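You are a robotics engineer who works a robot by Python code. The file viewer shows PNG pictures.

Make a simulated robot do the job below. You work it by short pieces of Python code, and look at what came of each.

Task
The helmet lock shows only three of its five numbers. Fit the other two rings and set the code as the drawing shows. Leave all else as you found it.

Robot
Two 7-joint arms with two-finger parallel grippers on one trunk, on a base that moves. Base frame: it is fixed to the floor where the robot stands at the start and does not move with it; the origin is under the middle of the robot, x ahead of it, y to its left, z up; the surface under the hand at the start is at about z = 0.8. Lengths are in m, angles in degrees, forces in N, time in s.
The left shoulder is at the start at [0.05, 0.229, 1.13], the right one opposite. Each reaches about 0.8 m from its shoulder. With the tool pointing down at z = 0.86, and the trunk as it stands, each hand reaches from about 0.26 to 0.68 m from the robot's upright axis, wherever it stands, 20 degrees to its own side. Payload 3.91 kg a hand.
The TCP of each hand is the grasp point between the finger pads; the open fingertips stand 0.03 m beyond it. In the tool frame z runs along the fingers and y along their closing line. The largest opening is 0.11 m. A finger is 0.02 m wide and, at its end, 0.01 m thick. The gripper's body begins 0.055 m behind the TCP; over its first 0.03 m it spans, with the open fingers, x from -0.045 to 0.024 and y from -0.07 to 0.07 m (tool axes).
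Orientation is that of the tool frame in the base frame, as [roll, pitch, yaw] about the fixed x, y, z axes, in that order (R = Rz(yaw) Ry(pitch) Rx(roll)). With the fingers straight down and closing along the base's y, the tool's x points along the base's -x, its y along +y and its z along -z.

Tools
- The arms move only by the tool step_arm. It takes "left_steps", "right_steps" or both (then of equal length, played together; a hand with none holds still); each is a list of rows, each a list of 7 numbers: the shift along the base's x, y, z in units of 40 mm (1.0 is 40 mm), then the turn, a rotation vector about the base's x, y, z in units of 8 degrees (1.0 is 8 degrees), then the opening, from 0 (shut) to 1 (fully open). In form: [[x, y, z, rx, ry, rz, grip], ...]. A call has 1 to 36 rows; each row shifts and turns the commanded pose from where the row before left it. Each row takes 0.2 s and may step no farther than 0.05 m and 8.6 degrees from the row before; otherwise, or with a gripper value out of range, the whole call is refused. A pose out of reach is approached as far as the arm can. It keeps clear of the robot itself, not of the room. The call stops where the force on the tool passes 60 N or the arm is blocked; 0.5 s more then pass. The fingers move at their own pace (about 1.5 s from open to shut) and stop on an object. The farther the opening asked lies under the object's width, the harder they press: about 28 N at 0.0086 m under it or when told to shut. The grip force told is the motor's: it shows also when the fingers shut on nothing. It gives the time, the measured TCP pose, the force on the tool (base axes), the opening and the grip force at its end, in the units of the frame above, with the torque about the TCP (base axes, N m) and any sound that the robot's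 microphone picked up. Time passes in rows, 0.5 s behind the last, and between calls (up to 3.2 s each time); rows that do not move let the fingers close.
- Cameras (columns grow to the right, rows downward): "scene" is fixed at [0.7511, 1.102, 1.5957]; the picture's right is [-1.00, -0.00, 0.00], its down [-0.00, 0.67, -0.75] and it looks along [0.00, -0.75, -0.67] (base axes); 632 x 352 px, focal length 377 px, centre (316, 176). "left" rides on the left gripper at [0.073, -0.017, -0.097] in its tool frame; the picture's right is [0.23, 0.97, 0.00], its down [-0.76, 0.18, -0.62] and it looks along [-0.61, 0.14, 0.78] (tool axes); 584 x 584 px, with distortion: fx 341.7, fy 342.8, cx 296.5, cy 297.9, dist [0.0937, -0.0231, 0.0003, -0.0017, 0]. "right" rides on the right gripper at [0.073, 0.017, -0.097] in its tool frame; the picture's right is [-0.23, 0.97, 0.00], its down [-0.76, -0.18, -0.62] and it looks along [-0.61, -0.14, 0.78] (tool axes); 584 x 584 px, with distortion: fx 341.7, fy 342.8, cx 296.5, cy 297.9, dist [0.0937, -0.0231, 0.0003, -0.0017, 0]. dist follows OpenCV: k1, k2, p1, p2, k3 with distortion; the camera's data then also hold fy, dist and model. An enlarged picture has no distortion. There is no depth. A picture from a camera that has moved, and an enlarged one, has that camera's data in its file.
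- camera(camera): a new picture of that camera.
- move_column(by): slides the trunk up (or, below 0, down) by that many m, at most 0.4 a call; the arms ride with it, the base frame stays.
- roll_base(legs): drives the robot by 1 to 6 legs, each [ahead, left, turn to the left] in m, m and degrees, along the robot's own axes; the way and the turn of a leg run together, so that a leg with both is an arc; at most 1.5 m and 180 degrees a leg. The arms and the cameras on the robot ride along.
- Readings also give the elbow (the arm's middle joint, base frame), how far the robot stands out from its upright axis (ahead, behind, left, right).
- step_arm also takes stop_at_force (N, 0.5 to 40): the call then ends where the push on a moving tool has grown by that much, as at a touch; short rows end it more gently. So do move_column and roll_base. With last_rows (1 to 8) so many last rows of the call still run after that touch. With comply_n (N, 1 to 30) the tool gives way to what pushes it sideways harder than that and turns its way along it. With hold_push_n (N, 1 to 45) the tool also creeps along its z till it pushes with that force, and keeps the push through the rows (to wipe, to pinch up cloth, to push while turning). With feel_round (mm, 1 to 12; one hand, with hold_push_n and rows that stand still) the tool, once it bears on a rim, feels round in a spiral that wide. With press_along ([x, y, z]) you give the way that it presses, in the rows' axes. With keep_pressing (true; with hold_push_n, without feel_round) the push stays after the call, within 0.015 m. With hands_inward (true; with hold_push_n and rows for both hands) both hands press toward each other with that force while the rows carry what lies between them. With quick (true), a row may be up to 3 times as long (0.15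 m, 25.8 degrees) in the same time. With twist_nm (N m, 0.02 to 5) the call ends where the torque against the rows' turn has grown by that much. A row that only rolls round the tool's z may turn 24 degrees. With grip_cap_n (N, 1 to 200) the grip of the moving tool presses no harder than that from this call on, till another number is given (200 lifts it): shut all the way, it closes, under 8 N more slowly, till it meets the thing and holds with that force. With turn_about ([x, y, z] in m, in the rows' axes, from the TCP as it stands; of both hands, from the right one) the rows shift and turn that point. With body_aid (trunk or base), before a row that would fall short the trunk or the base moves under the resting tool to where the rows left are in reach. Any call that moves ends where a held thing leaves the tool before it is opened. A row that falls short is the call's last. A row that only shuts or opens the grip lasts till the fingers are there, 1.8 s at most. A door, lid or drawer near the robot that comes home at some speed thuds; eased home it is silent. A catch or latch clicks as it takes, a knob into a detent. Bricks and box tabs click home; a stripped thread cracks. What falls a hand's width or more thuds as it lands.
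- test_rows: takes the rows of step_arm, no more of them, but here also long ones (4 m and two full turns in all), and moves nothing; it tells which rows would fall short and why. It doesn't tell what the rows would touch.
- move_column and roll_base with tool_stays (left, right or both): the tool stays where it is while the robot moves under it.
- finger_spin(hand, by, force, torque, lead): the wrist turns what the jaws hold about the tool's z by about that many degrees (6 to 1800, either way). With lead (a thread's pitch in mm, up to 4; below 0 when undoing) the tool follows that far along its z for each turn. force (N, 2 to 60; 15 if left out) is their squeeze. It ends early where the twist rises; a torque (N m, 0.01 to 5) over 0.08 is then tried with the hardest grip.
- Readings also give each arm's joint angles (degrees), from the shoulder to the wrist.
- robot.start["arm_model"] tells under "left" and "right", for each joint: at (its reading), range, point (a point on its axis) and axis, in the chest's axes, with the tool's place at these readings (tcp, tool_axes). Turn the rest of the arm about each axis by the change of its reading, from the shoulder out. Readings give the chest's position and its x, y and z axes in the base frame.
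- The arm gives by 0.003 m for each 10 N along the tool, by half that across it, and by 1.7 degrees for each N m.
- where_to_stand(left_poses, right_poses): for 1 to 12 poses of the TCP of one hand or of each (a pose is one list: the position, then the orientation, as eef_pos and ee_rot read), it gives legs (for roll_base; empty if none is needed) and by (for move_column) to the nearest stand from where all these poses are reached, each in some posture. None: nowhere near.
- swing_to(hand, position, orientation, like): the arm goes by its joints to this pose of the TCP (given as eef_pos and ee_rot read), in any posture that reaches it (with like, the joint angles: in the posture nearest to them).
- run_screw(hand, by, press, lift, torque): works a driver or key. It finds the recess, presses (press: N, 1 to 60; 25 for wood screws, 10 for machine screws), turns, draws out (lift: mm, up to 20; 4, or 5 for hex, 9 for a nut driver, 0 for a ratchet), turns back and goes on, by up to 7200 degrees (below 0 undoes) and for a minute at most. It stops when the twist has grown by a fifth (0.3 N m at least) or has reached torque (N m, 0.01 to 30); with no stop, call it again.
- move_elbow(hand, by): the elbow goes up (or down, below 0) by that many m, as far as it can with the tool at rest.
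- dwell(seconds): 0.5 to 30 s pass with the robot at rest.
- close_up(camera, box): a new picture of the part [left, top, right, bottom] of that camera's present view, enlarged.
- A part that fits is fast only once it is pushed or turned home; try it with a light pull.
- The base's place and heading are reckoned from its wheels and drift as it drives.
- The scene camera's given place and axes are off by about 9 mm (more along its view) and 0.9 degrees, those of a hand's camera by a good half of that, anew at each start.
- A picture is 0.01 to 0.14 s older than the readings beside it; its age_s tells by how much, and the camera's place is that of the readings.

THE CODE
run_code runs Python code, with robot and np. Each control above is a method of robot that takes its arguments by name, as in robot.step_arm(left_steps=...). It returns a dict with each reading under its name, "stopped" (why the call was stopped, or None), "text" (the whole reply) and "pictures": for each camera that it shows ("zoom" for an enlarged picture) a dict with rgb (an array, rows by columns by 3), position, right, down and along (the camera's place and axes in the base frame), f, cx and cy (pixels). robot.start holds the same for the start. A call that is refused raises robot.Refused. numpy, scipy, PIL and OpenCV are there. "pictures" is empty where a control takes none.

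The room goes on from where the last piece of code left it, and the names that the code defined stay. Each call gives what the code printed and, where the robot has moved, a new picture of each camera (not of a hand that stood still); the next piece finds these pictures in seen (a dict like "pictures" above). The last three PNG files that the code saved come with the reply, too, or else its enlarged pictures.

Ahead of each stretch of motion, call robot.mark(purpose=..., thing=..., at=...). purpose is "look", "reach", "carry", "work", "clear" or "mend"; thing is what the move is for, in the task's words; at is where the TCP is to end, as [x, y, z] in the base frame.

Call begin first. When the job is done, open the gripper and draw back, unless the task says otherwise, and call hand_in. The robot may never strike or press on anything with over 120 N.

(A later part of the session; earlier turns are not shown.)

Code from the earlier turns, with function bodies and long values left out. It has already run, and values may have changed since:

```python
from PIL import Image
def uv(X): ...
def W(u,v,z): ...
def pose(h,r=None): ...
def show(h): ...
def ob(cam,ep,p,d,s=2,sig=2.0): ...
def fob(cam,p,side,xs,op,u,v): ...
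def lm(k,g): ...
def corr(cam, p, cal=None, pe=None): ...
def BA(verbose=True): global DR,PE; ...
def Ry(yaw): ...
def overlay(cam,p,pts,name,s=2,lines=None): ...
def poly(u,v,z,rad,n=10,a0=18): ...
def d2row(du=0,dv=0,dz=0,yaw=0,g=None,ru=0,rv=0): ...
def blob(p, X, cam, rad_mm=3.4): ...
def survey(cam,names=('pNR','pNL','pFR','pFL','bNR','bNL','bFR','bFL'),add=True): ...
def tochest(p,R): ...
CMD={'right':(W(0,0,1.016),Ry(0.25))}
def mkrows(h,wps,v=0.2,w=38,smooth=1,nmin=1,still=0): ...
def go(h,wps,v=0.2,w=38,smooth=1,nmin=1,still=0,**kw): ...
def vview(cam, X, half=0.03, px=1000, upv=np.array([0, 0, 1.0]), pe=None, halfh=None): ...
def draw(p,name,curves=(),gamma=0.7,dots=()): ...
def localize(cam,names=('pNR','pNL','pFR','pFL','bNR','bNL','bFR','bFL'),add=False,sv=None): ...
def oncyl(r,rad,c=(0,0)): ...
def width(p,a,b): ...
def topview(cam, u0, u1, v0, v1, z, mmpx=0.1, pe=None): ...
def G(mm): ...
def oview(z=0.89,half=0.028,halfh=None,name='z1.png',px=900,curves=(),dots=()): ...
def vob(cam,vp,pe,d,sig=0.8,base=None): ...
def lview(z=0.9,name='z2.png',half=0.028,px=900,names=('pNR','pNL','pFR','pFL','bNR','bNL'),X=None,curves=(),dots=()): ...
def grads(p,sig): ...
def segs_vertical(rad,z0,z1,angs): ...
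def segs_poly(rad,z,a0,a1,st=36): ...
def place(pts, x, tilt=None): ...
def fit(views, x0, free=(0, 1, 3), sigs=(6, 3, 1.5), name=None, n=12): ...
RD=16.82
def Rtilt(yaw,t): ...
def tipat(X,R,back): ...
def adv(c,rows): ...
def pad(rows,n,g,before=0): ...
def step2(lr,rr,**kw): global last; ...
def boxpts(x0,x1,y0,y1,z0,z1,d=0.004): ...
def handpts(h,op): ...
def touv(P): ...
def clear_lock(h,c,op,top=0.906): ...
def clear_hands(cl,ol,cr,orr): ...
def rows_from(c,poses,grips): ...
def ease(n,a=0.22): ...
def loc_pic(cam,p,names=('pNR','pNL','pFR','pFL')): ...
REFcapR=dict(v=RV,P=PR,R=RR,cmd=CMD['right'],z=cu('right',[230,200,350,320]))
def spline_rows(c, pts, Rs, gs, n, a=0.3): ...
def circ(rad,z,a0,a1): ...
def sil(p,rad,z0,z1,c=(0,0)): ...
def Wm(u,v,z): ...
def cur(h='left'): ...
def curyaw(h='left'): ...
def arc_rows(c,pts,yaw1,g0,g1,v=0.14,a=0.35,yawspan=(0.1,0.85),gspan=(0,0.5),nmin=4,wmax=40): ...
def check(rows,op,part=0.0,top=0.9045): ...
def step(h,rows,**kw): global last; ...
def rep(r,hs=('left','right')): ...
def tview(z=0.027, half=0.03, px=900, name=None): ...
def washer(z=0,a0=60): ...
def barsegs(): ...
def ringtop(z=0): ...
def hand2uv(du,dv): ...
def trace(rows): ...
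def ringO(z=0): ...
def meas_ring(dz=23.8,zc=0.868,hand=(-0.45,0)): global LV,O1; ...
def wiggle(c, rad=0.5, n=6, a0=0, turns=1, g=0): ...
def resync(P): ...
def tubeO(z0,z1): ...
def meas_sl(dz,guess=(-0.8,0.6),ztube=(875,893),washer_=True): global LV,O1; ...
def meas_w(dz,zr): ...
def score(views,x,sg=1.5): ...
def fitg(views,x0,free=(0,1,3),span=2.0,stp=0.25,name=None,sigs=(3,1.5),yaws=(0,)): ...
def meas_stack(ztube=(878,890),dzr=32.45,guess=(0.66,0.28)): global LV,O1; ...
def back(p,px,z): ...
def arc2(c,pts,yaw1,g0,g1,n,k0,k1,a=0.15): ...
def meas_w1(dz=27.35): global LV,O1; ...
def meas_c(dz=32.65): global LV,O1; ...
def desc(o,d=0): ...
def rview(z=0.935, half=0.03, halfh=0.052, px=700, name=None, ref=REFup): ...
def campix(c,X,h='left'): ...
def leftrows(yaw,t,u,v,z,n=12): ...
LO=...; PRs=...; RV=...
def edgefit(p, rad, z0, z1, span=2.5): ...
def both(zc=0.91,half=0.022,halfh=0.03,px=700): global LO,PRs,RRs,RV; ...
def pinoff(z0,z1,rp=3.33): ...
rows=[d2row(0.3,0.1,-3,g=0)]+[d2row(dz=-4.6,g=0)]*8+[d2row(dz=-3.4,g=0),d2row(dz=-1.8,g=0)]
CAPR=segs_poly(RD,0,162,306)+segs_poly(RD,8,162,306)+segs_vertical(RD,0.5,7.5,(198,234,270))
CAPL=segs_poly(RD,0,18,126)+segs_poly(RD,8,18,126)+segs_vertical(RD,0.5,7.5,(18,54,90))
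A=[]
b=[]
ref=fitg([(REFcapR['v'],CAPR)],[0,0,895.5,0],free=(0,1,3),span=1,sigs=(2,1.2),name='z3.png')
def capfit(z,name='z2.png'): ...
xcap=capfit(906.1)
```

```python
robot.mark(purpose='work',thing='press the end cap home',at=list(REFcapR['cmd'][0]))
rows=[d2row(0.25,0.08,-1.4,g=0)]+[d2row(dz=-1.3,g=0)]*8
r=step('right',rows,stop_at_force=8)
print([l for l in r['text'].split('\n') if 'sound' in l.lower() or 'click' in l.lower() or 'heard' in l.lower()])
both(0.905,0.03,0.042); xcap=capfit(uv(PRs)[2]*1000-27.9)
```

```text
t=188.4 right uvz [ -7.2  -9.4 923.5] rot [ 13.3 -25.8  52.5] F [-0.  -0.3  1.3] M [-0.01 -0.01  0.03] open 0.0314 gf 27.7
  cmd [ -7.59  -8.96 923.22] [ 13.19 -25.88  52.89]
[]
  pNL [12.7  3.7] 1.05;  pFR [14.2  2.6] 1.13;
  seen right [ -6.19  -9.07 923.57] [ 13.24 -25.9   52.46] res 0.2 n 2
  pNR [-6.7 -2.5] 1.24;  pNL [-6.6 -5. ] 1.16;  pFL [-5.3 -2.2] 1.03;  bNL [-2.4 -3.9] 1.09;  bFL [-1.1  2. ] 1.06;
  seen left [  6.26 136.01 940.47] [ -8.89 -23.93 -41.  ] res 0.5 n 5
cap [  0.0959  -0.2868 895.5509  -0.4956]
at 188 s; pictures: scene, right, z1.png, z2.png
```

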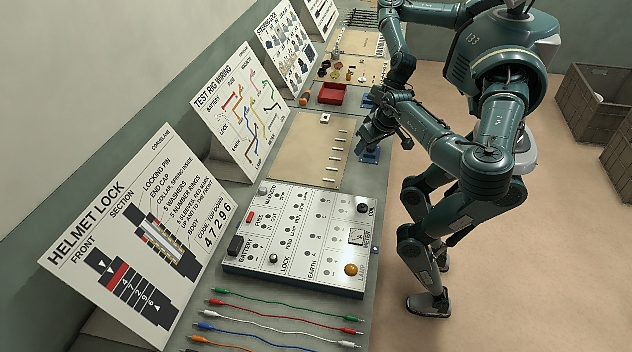

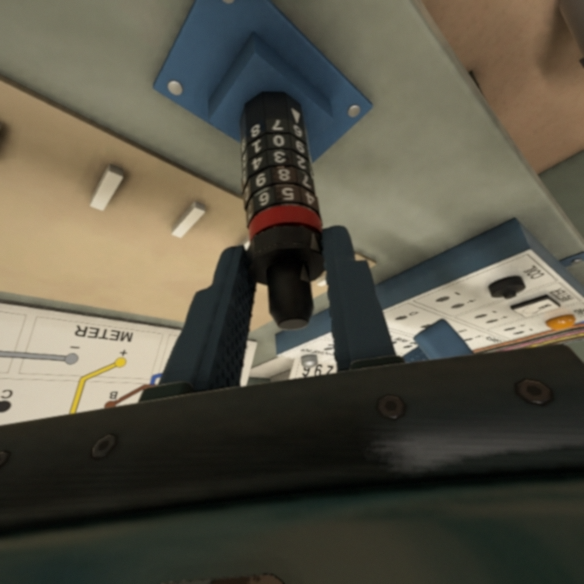

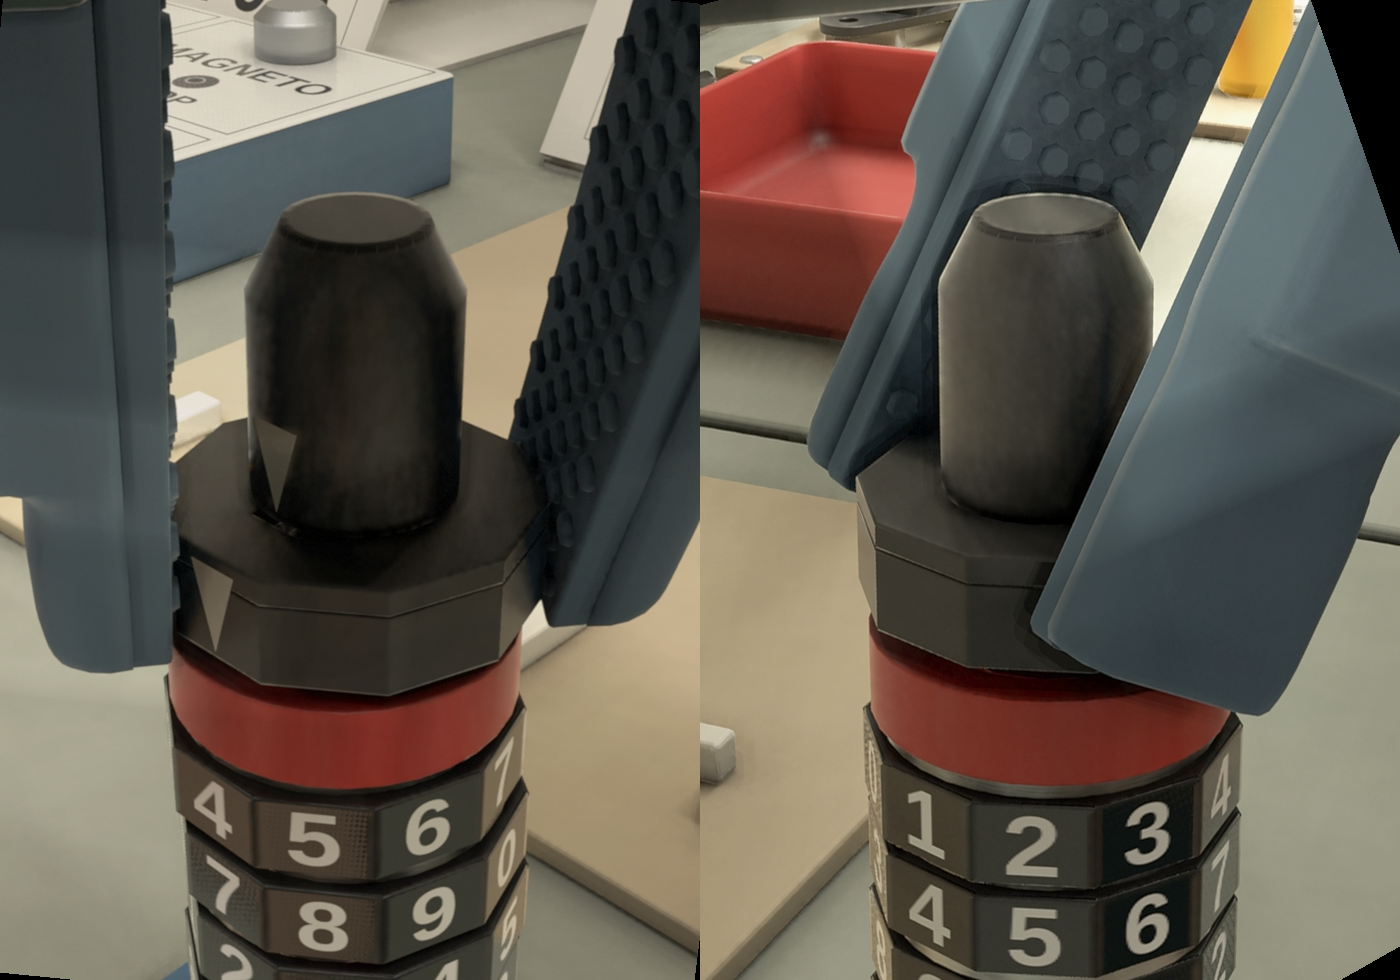

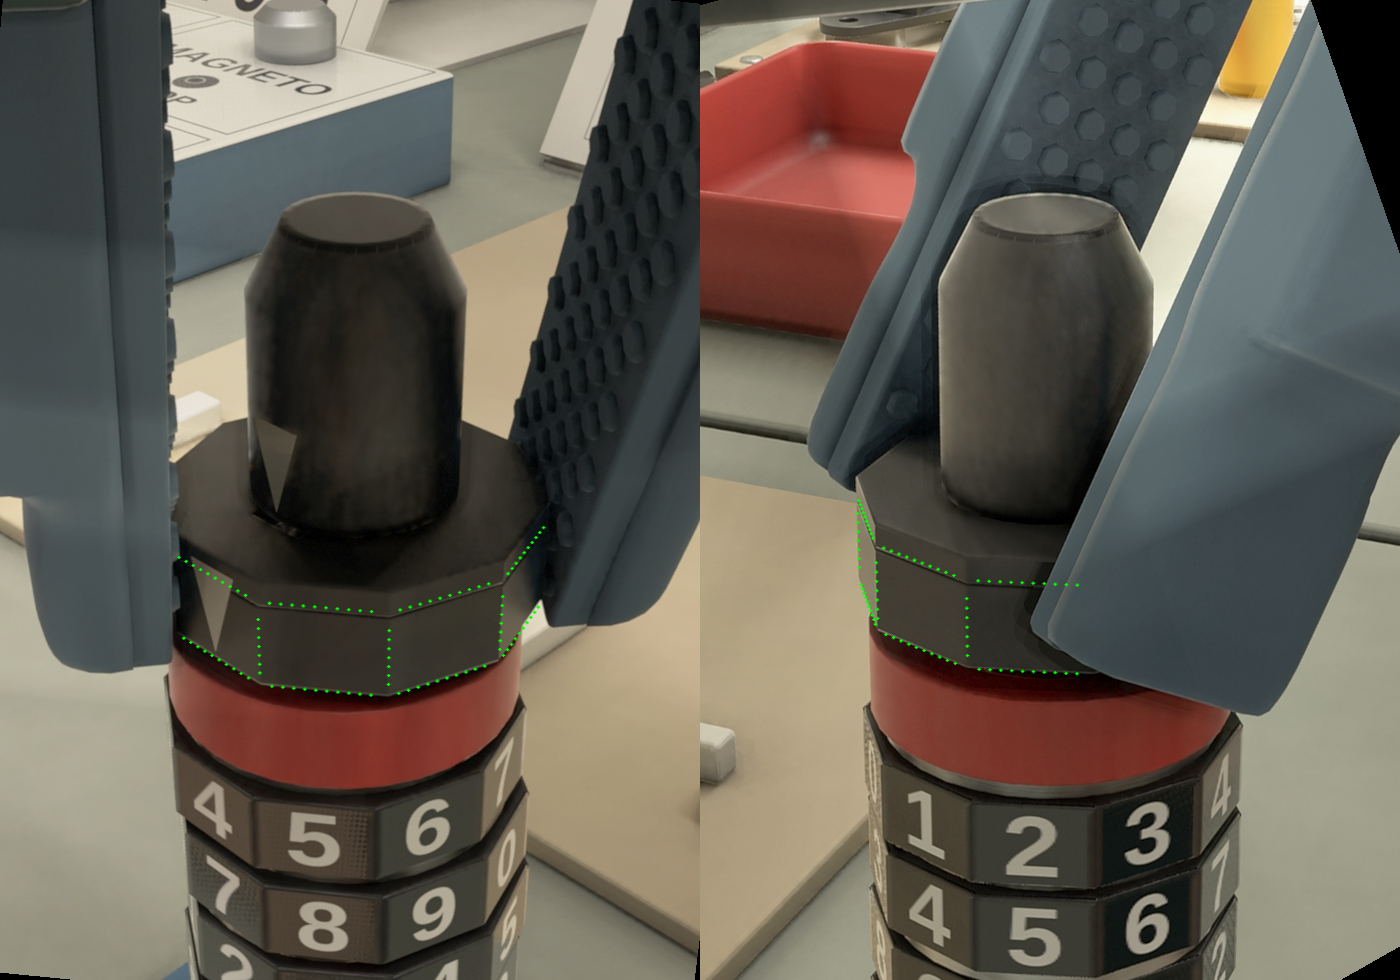

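```python
print(r['text'][:400])
rows=[d2row(0.137*0.9,0.188*0.9,-0.9,g=0)]*7
r=step('right',rows,stop_at_force=20)
print(r['text'][:500])
both(0.905,0.03,0.042); xcap=capfit(895.3)
```

```text
clock: 188.4
left_eef_pos: [0.5969, 0.242, 0.9407]
left_ee_rot: [179.8, 25.1, 126.0]
left_force: [0.0, 0.7, -0.1]
left_moment: [-0.01, -0.02, 0.02]
left_opening: 0.0429
left_gripper_force: 0.0
left_joint angles: [78.0, 80.8, -87.3, 139.7, 72.9, -61.9, 20.7]
left_elbow: [0.4402, 0.5848, 1.1388]
right_eef_pos: [0.553, 0.1032, 0.9235]
right_ee_rot: [179.7, 28.0, -138.8]
right_force: [-0.1, -0.3, 1.3]
t=190.0 right uvz [ -6.8  -8.8 923.4] rot [ 13.6 -26.2  52.6] F [-0.6 -1.1 15.7] M [ 0.   -0.01  0.  ] open 0.0314 gf 27.7
  !! ['heard: snap']
  cmd [ -6.72  -7.77 916.92] [ 13.19 -25.88  52.89]
clock: 190.0
left_eef_pos: [0.5969, 0.2425, 0.9416]
left_ee_rot: [179.7, 25.1, 126.0]
left_force: [0.3, -1.1, 0.3]
left_moment: [0.02, -0.01, 0.0]
left_opening: 0.0429
left_gripper_force: 0.1
left_joint angles: [77.9, 80.8, -87.4, 139.7, 72.9, -61.9, 20.7]
left_elbow: [0.4402, 0.5848, 1.1388]
right_eef_pos: [0.5535, 0.1037, 0.9234]
right_ee_rot: [179.7, 28.5, -138.6]
right_force: [-0.8, -1.0, 15.7]
right_moment: [0.0, -0.01, 0.0]
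right_opening: 0.0314
right_gripper_force: 27.7
right_joint angles
  pNL [ 6.1 -7.3] 1.05;  pFR [ 6.9 -8.9] 1.12;
  seen right [ -5.68  -8.56 923.41] [ 13.46 -26.12  52.53] res 0.1 n 2
  pNR [0.  5.8] 1.25;  pNL [0.6 4.3] 1.18;  pFL [0.8 5.4] 1.02;  bNL [6.  3.7] 1.09;  bFL [5.6 7.1] 0.98;
  seen left [  5.66 135.73 940.71] [ -8.82 -23.96 -41.  ] res 0.5 n 5
cap [  0.5318   0.0474 895.2339  -1.0238]
at 190 s; pictures: scene, z1.png, z2.png
```

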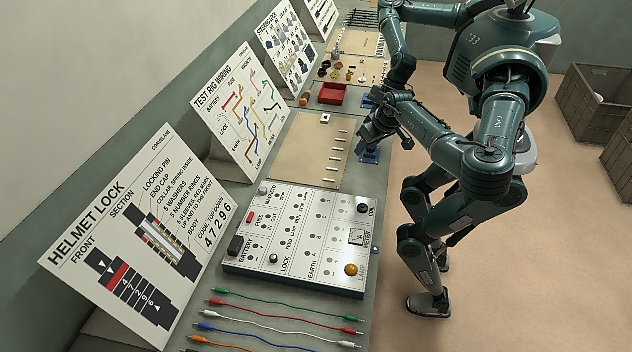

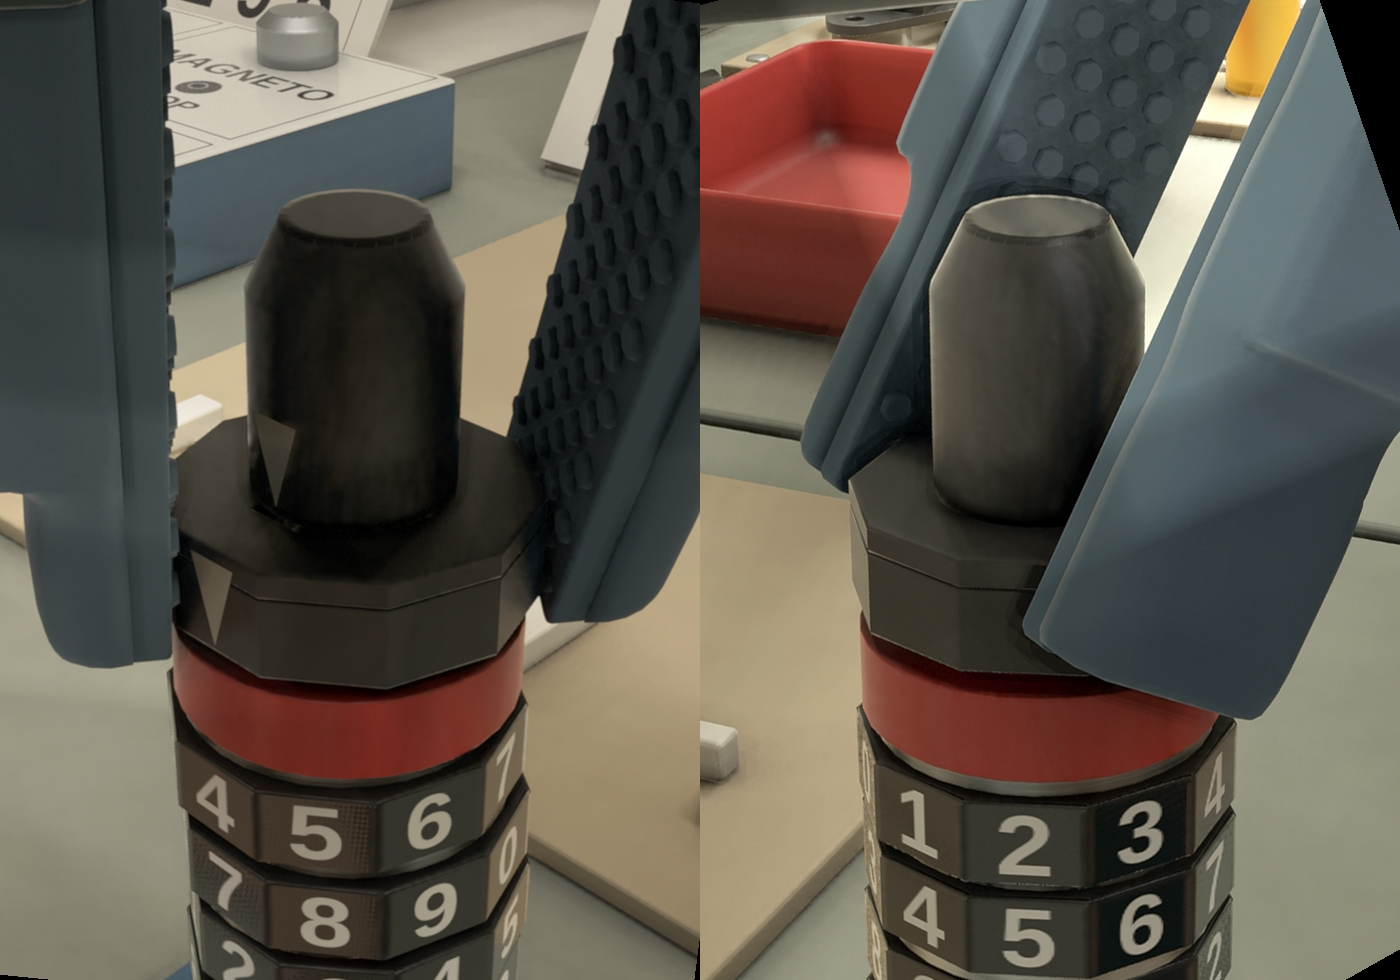

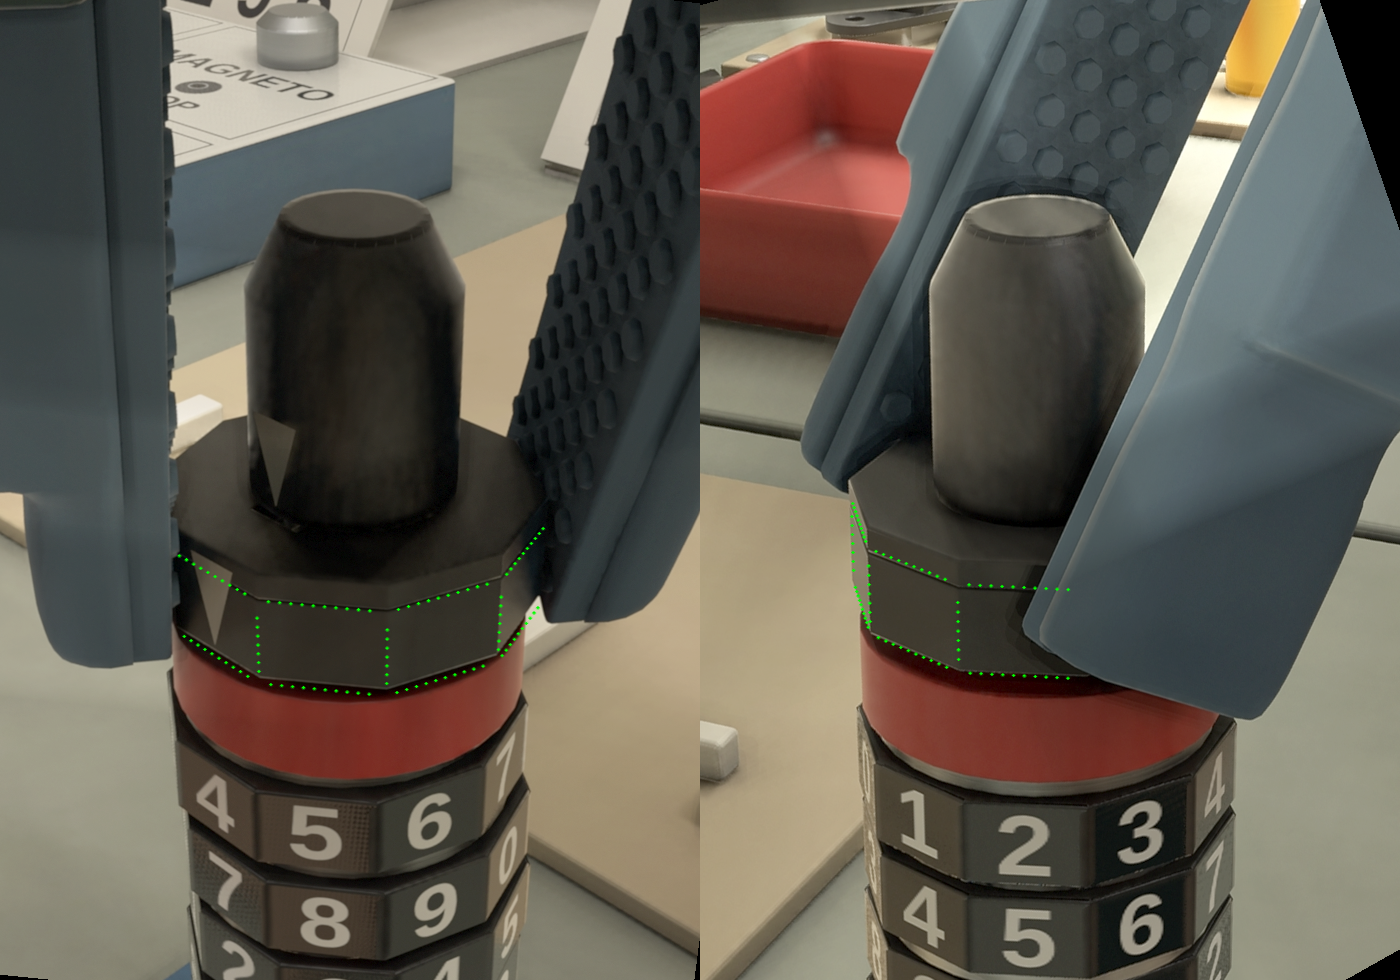

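```python
robot.mark(purpose='work',thing='try the end cap with a light pull',at=list(Wm(-7.6,-9,926.3)))
LB0=vview('left',W(0,0,0.845),0.035,700,pe=localize('left',('pNR','pNL','pFL','pFR','bNL','bFL'))[0],halfh=0.045)
rows=[d2row(-0.29,-0.40,2.1,g=0)]*3+[d2row(dz=1.5,g=0)]*2
r=step('right',rows,stop_at_force=25)
LB1=vview('left',W(0,0,0.845),0.035,700,pe=localize('left',('pNR','pNL','pFL','pFR','bNL','bFL'))[0],halfh=0.045)
both(0.905,0.03,0.042); xcap=capfit(uv(PRs)[2]*1000-28)
Image.fromarray((255*(np.hstack([LB0['rgb'],LB1['rgb']])/255.)**0.7).astype(np.uint8)).save('z3.png')
```

```text
pNR [0.  5.8] 1.25;  pNL [0.6 4.3] 1.18;  pFL [0.7 5.4] 1.02;  bNL [6.2 3.8] 1.09;  bFL [5.5 7.1] 0.99;
  seen left [  5.64 135.72 940.69] [ -8.82 -23.96 -41.  ] res 0.5 n 5
t=191.5 right uvz [ -5.3  -9.6 924. ] rot [ 13.7 -25.8  52.3] F [-0.   2.  -4.2] M [ 0.25  0.   -0.03] open 0.0314 gf 28.2
  cmd [ -7.59  -8.97 926.22] [ 13.19 -25.88  52.89]
  pNR [3.8 8.5] 1.25;  pNL [4.4 8.3] 1.17;  pFL [2.9 8.4] 1.02;  bNL [5.7 7.5] 1.09;  bFL [4.5 9.6] 1.09;
  seen left [  6.39 136.13 940.66] [ -8.87 -23.89 -40.99] res 0.8 n 5
  pNL [ 2.7 -7.7] 1.05;  pFR [ 0.9 -8.3] 1.13;
  seen right [ -5.47  -9.03 924.47] [ 13.54 -25.95  52.3 ] res 0.1 n 2
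  pNR [3.9 8.5] 1.25;  pNL [4.3 8.2] 1.17;  pFL [2.8 8.3] 1.02;  bNL [5.7 7.7] 1.09;  bFL [4.6 9.7] 1.1;
  seen left [  6.4  136.16 940.64] [ -8.89 -23.89 -40.99] res 0.7 n 5
cap [  0.2855  -0.1895 896.4756   0.3003]
at 191 s; pictures: scene, z1.png, z2.png, z3.png
```

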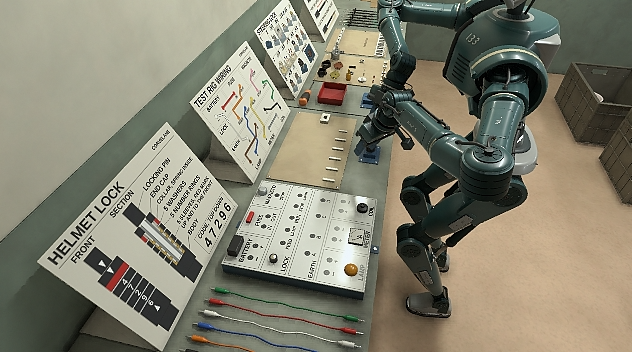

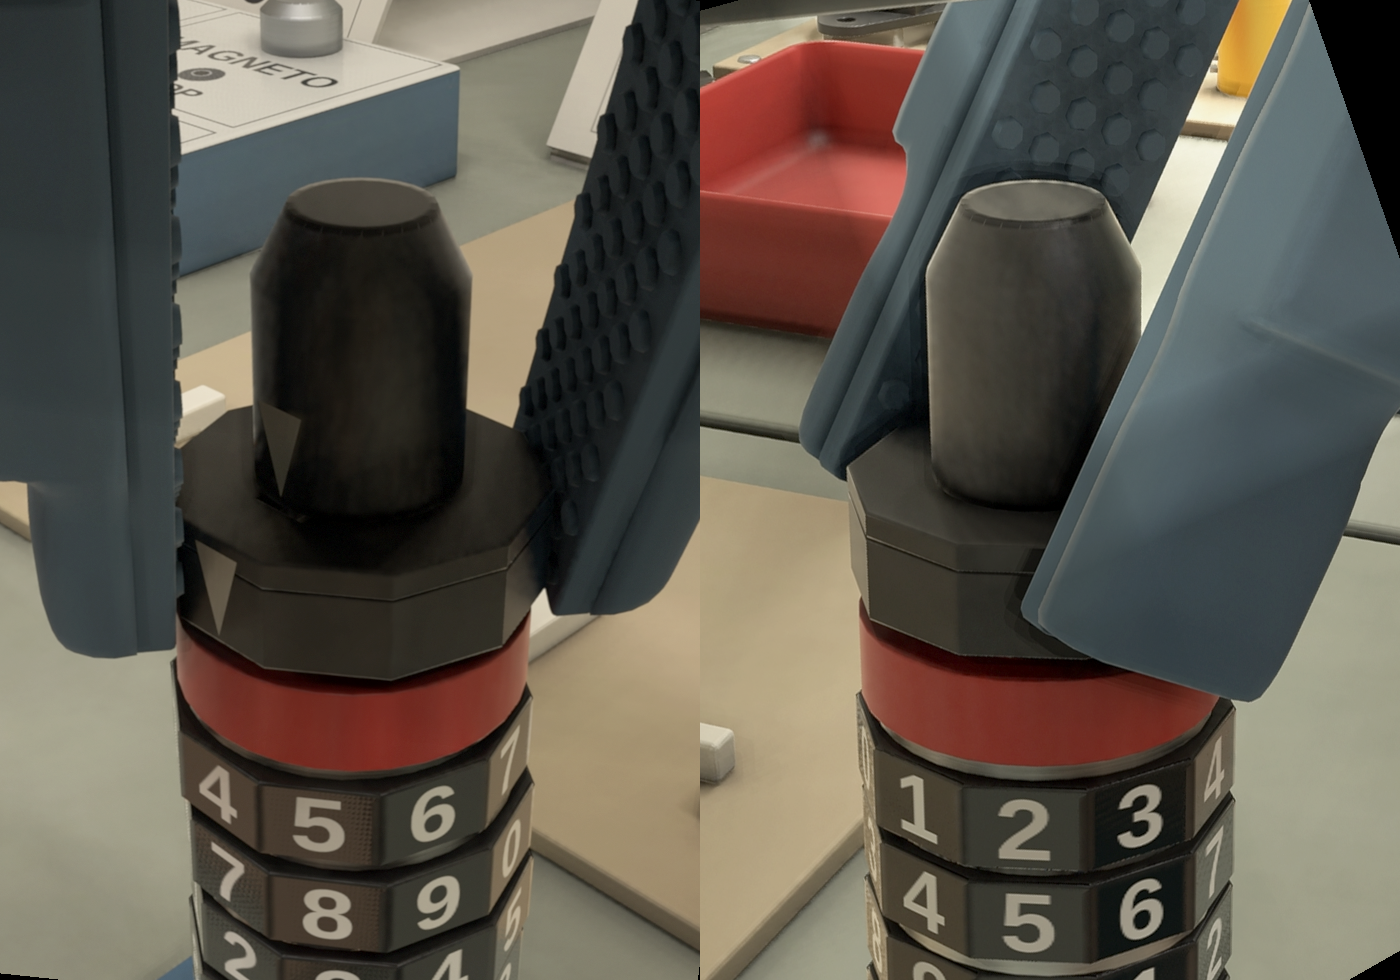

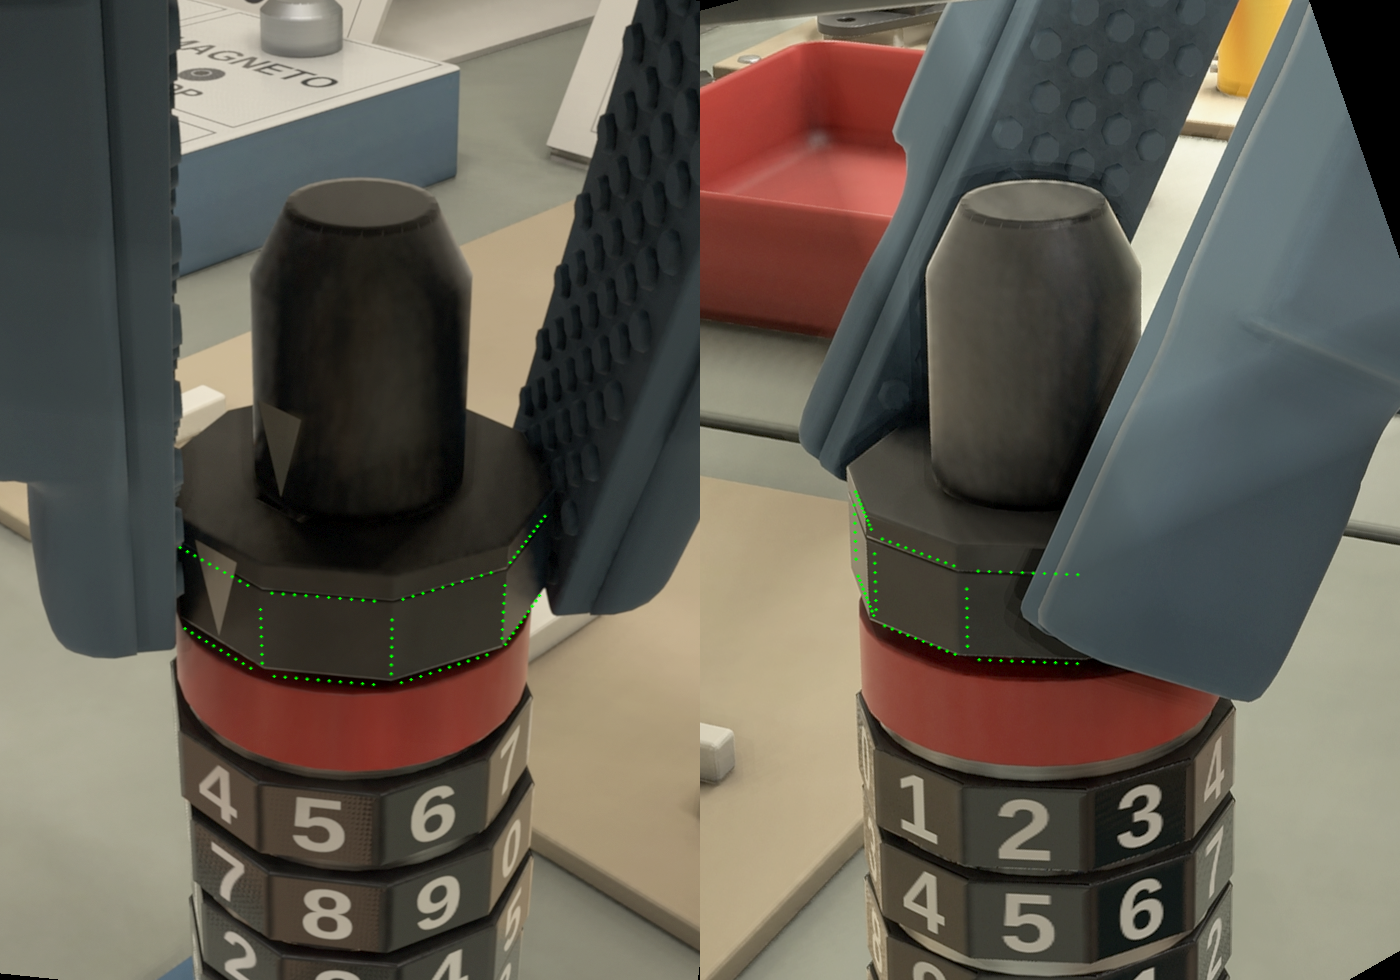

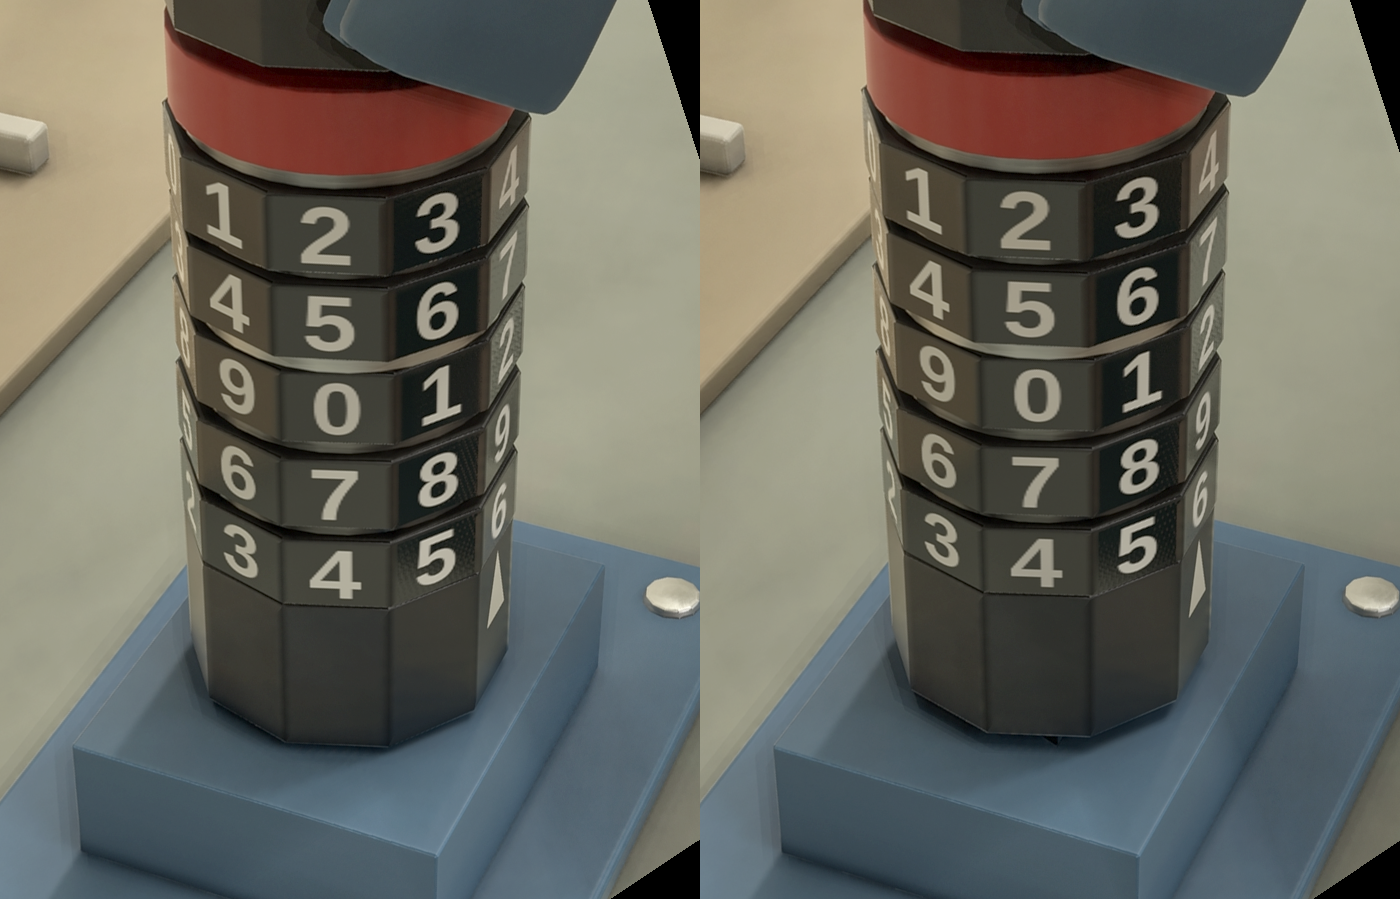

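```python
robot.mark(purpose='carry',thing='lock back down in its stand',at=list(Wm(-7.6,-9,922.8)))
r=step('right',[d2row(-0.05,0,-1.3,g=0)]*2+[d2row(dz=-0.9,g=0)],stop_at_force=12)
print(r['right_force'])
c0=CMD['right']; q=uv(c0[0])*1000
rel=[d2row(dz=0.5,g=G(33)),d2row(g=G(38)),d2row(g=G(46))]
cc=adv(c0,rel)
rr=spline_rows(cc,[Wm(q[0]-11,q[1]-15,q[2]+36),Wm(q[0]-25,q[1]-60,q[2]+50),Wm(q[0]-20,q[1]-120,q[2]+45)],lambda t:cc[1],lambda t:G(46),9,0.3)
cr=cc;o=[]
for w in rr:
    cr=adv(cr,[w]); o.append((clear_lock('right',cr,0.046,0.931)[0],clear_hands(CMD['left'],0.043,cr,0.046),*np.round(uv(cr[0])*1000)))
print(np.array(o)); print(robot.test_rows(right_steps=rel+rr)['text']); print(campix(cr,W(0,0,0.93),'right'),campix(cr,W(0,0,0.82),'right')[0])
```

```text
t=192.3 right uvz [ -6.7  -9.3 923.5] rot [ 13.6 -26.   52.4] F [-0.1  1.6  1.5] M [ 0.17  0.04 -0.01] open 0.0314 gf 28.1
  cmd [ -7.69  -8.97 922.72] [ 13.19 -25.88  52.89]
[0.2, 1.6, 1.5]
[[   5.2   44.1   -9.   -11.   927. ]
 [   5.2   48.3  -12.   -15.   938. ]
 [   7.9   61.6  -19.   -27.   955. ]
 [  21.    82.4  -25.   -46.   965. ]
 [  37.6  104.5  -30.   -68.   970. ]
 [  55.   125.8  -31.   -91.   971. ]
 [  70.4  144.4  -29.  -112.   969. ]
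 [  80.8  155.7  -28.  -125.   968. ]
 [  84.3  159.5  -28.  -129.   968. ]]
every row is in reach
(array([399.6039, 298.7361]), array([ 0.4141, -0.0698,  1.0191])) [369.1191 178.6977]
at 192 s; pictures: scene
```

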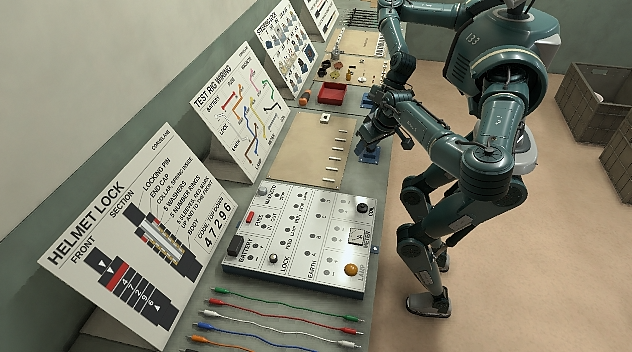

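```python
robot.mark(purpose='clear',thing='end cap',at=list(cr[0]))
r=step('right',rel)
LB2=vview('left',W(0,0,0.845),0.035,700,pe=localize('left',('pNR','pNL','pFL','pFR','bNL','bFL'))[0],halfh=0.045)
both(0.905,0.03,0.042); xcap=capfit(895.5)
Image.fromarray((255*(np.hstack([LB0['rgb'],LB2['rgb']])/255.)**0.7).astype(np.uint8)).save('z3.png')
```

```text
t=193.7 right uvz [ -6.3  -9.7 922.4] rot [ 13.2 -26.1  52.4] F [ 0.3 -0.6 -0.4] M [ 0.02 -0.03  0.02] open 0.0457 gf 0.0
  cmd [ -7.69  -8.97 923.22] [ 13.19 -25.88  52.89]
  pNR [2.8 8.3] 1.25;  pNL [3.3 7.8] 1.17;  pFL [2.3 7.9] 1.02;  bNL [5.  7.3] 1.08;  bFL [4.5 8.8] 1.02;
  seen left [  6.26 135.99 940.51] [ -8.87 -23.92 -41.  ] res 0.5 n 5
  pNL [ 1.8 -3.8] 1.05;  pFR [ 2.6 -6.4] 1.12;
  seen right [ -5.81  -9.35 922.36] [ 13.14 -26.1   52.45] res 0.2 n 2
  pNR [2.9 8.3] 1.25;  pNL [3.3 7.8] 1.17;  pFL [2.4 7.9] 1.02;  bNL [5.2 7.3] 1.08;  bFL [4.6 8.8] 1.02;
  seen left [  6.25 135.98 940.49] [ -8.87 -23.92 -41.  ] res 0.5 n 5
cap [ -0.2917  -0.1224 895.6276  -0.5825]
at 194 s; pictures: scene, right, z1.png, z2.png, z3.png
```

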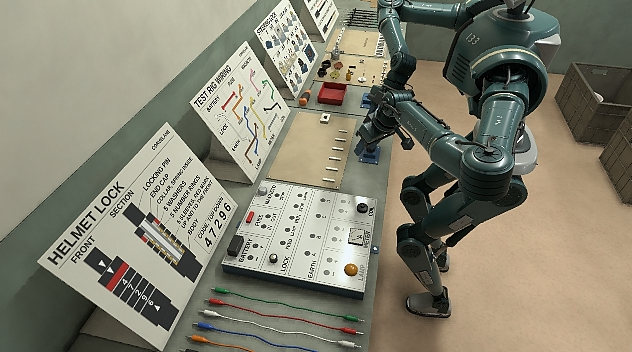

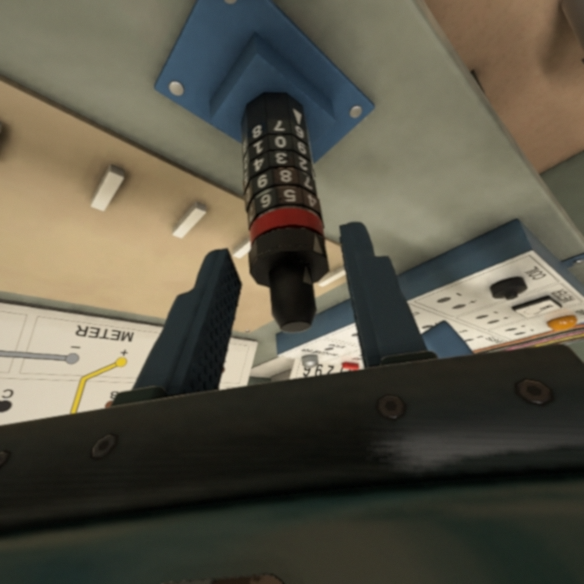

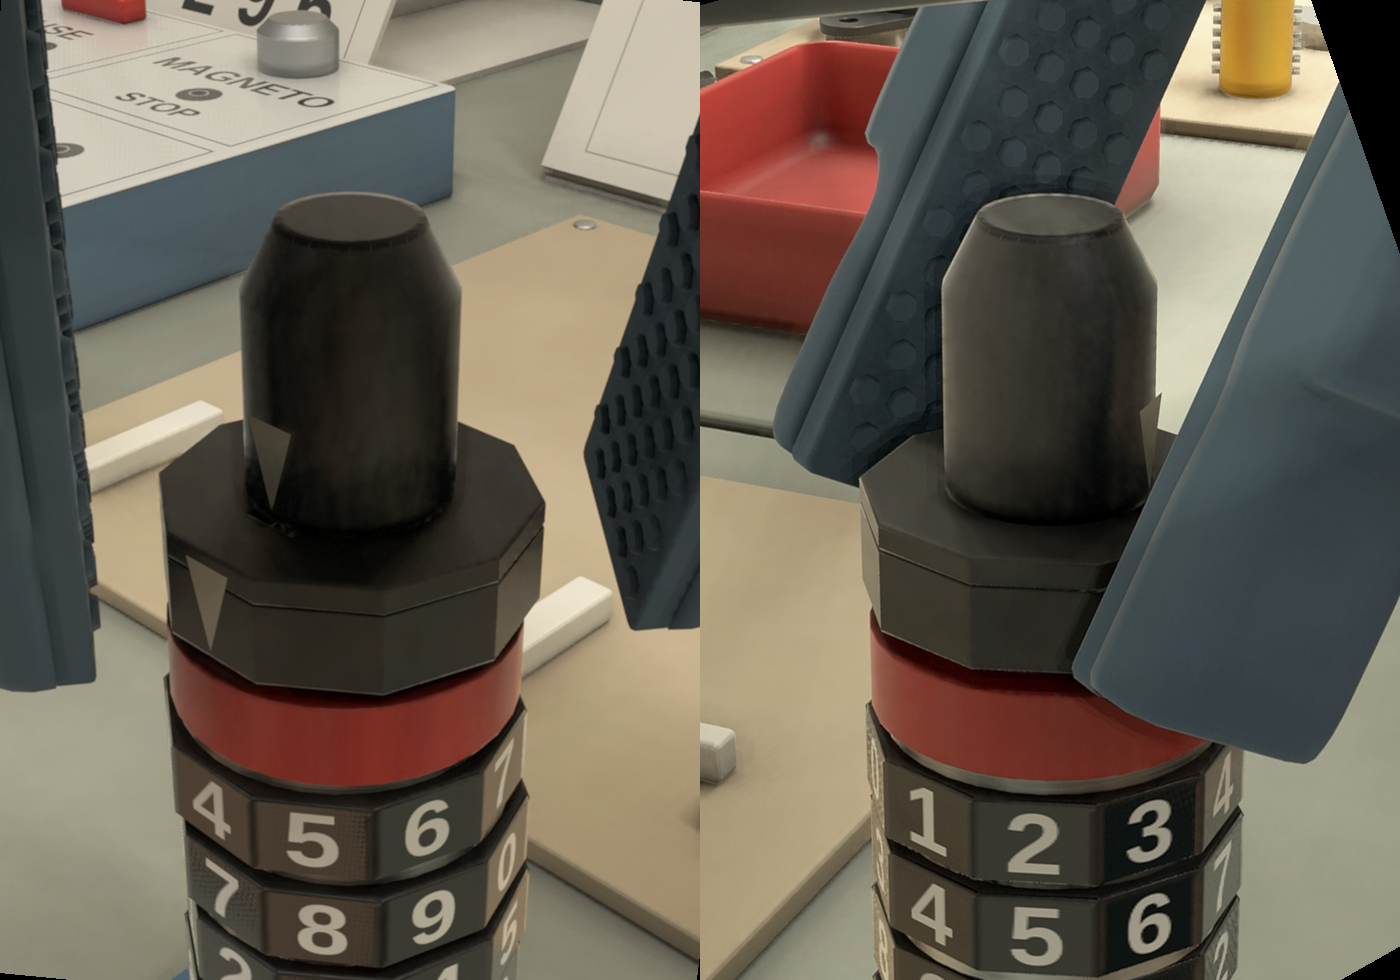

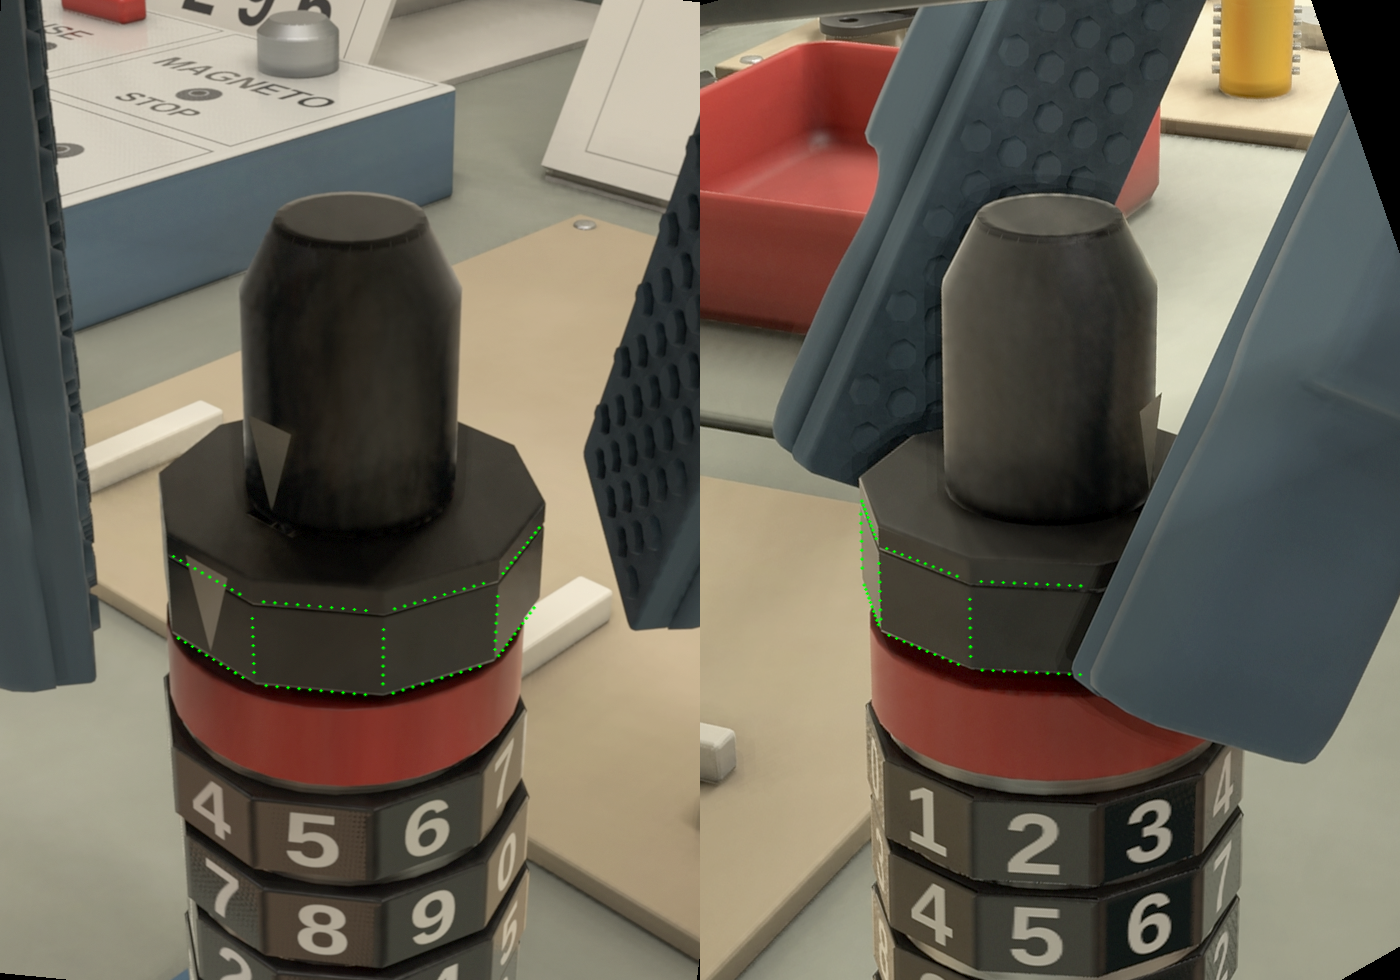

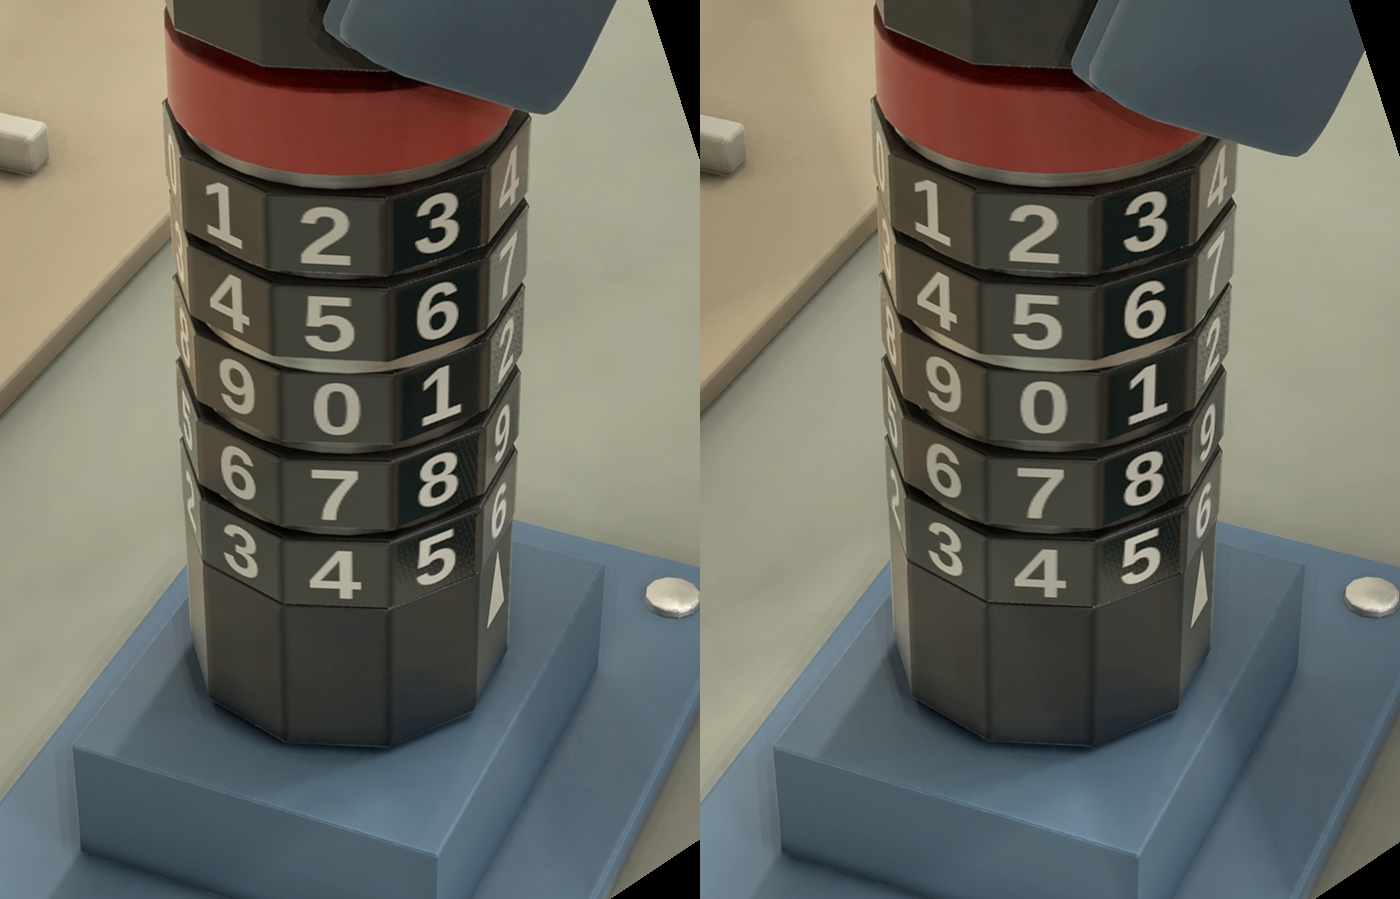

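```python
r=step('right',rr)
peR,_,_=localize('right',('pNR','pNL','pFR','bNR','bFR'))
A_=vview('right',W(0,0,0.875),0.035,600,pe=peR,halfh=0.068)
B_=vview('left',W(0,0,0.875),0.035,600,pe=localize('left',('pNR','pNL','pFL','pFR','bNL','bFL'))[0],halfh=0.068)
Image.fromarray((255*(np.hstack([A_['rgb'],B_['rgb']])/255.)**0.7).astype(np.uint8)).save('z1.png')
d=robot.close_up(camera='scene',box=[30,115,330,345])['pictures']['zoom']['rgb']; Image.fromarray(d).resize((d.shape[1]*2,d.shape[0]*2),Image.LANCZOS).save('z2.png')
s0=robot.start['pictures']['scene']['rgb']; s1=robot.camera(camera='scene')['pictures']['scene']['rgb']
Image.fromarray(np.vstack([s0,s1])).resize((1264,1408),Image.LANCZOS).save('z3.png')
```

```text
t=195.8 right uvz [ -26.8 -128.5  966.8] rot [ 13.4 -26.1  52.4] F [-0.8  0.2 -0.2] M [-0.01 -0.01  0.01] open 0.0457 gf 0.2
  cmd [ -27.69 -128.97  967.72] [ 13.19 -25.88  52.89]
  pNR [3.8 3.6] 1.03;  pNL [3.5 3.9] 1.07;  pFR [3.7 3.5] 0.96;  bNR [5.7 3.8] 1.16;  bFR [4.1 1.4] 1.11;
  seen right [ -26.62 -129.47  966.77] [ 13.2  -26.09  52.48] res 0.4 n 5
  pNR [3.3 8.4] 1.24;  pNL [3.7 8. ] 1.19;  pFL [2.7 8. ] 1.03;  bNL [6.  7.5] 1.09;  bFL [4.9 9.6] 1.1;
  seen left [  6.27 136.03 940.48] [ -8.88 -23.91 -40.99] res 0.7 n 5
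at 196 s; pictures: scene, right, z1.png, z2.png, z3.png
```

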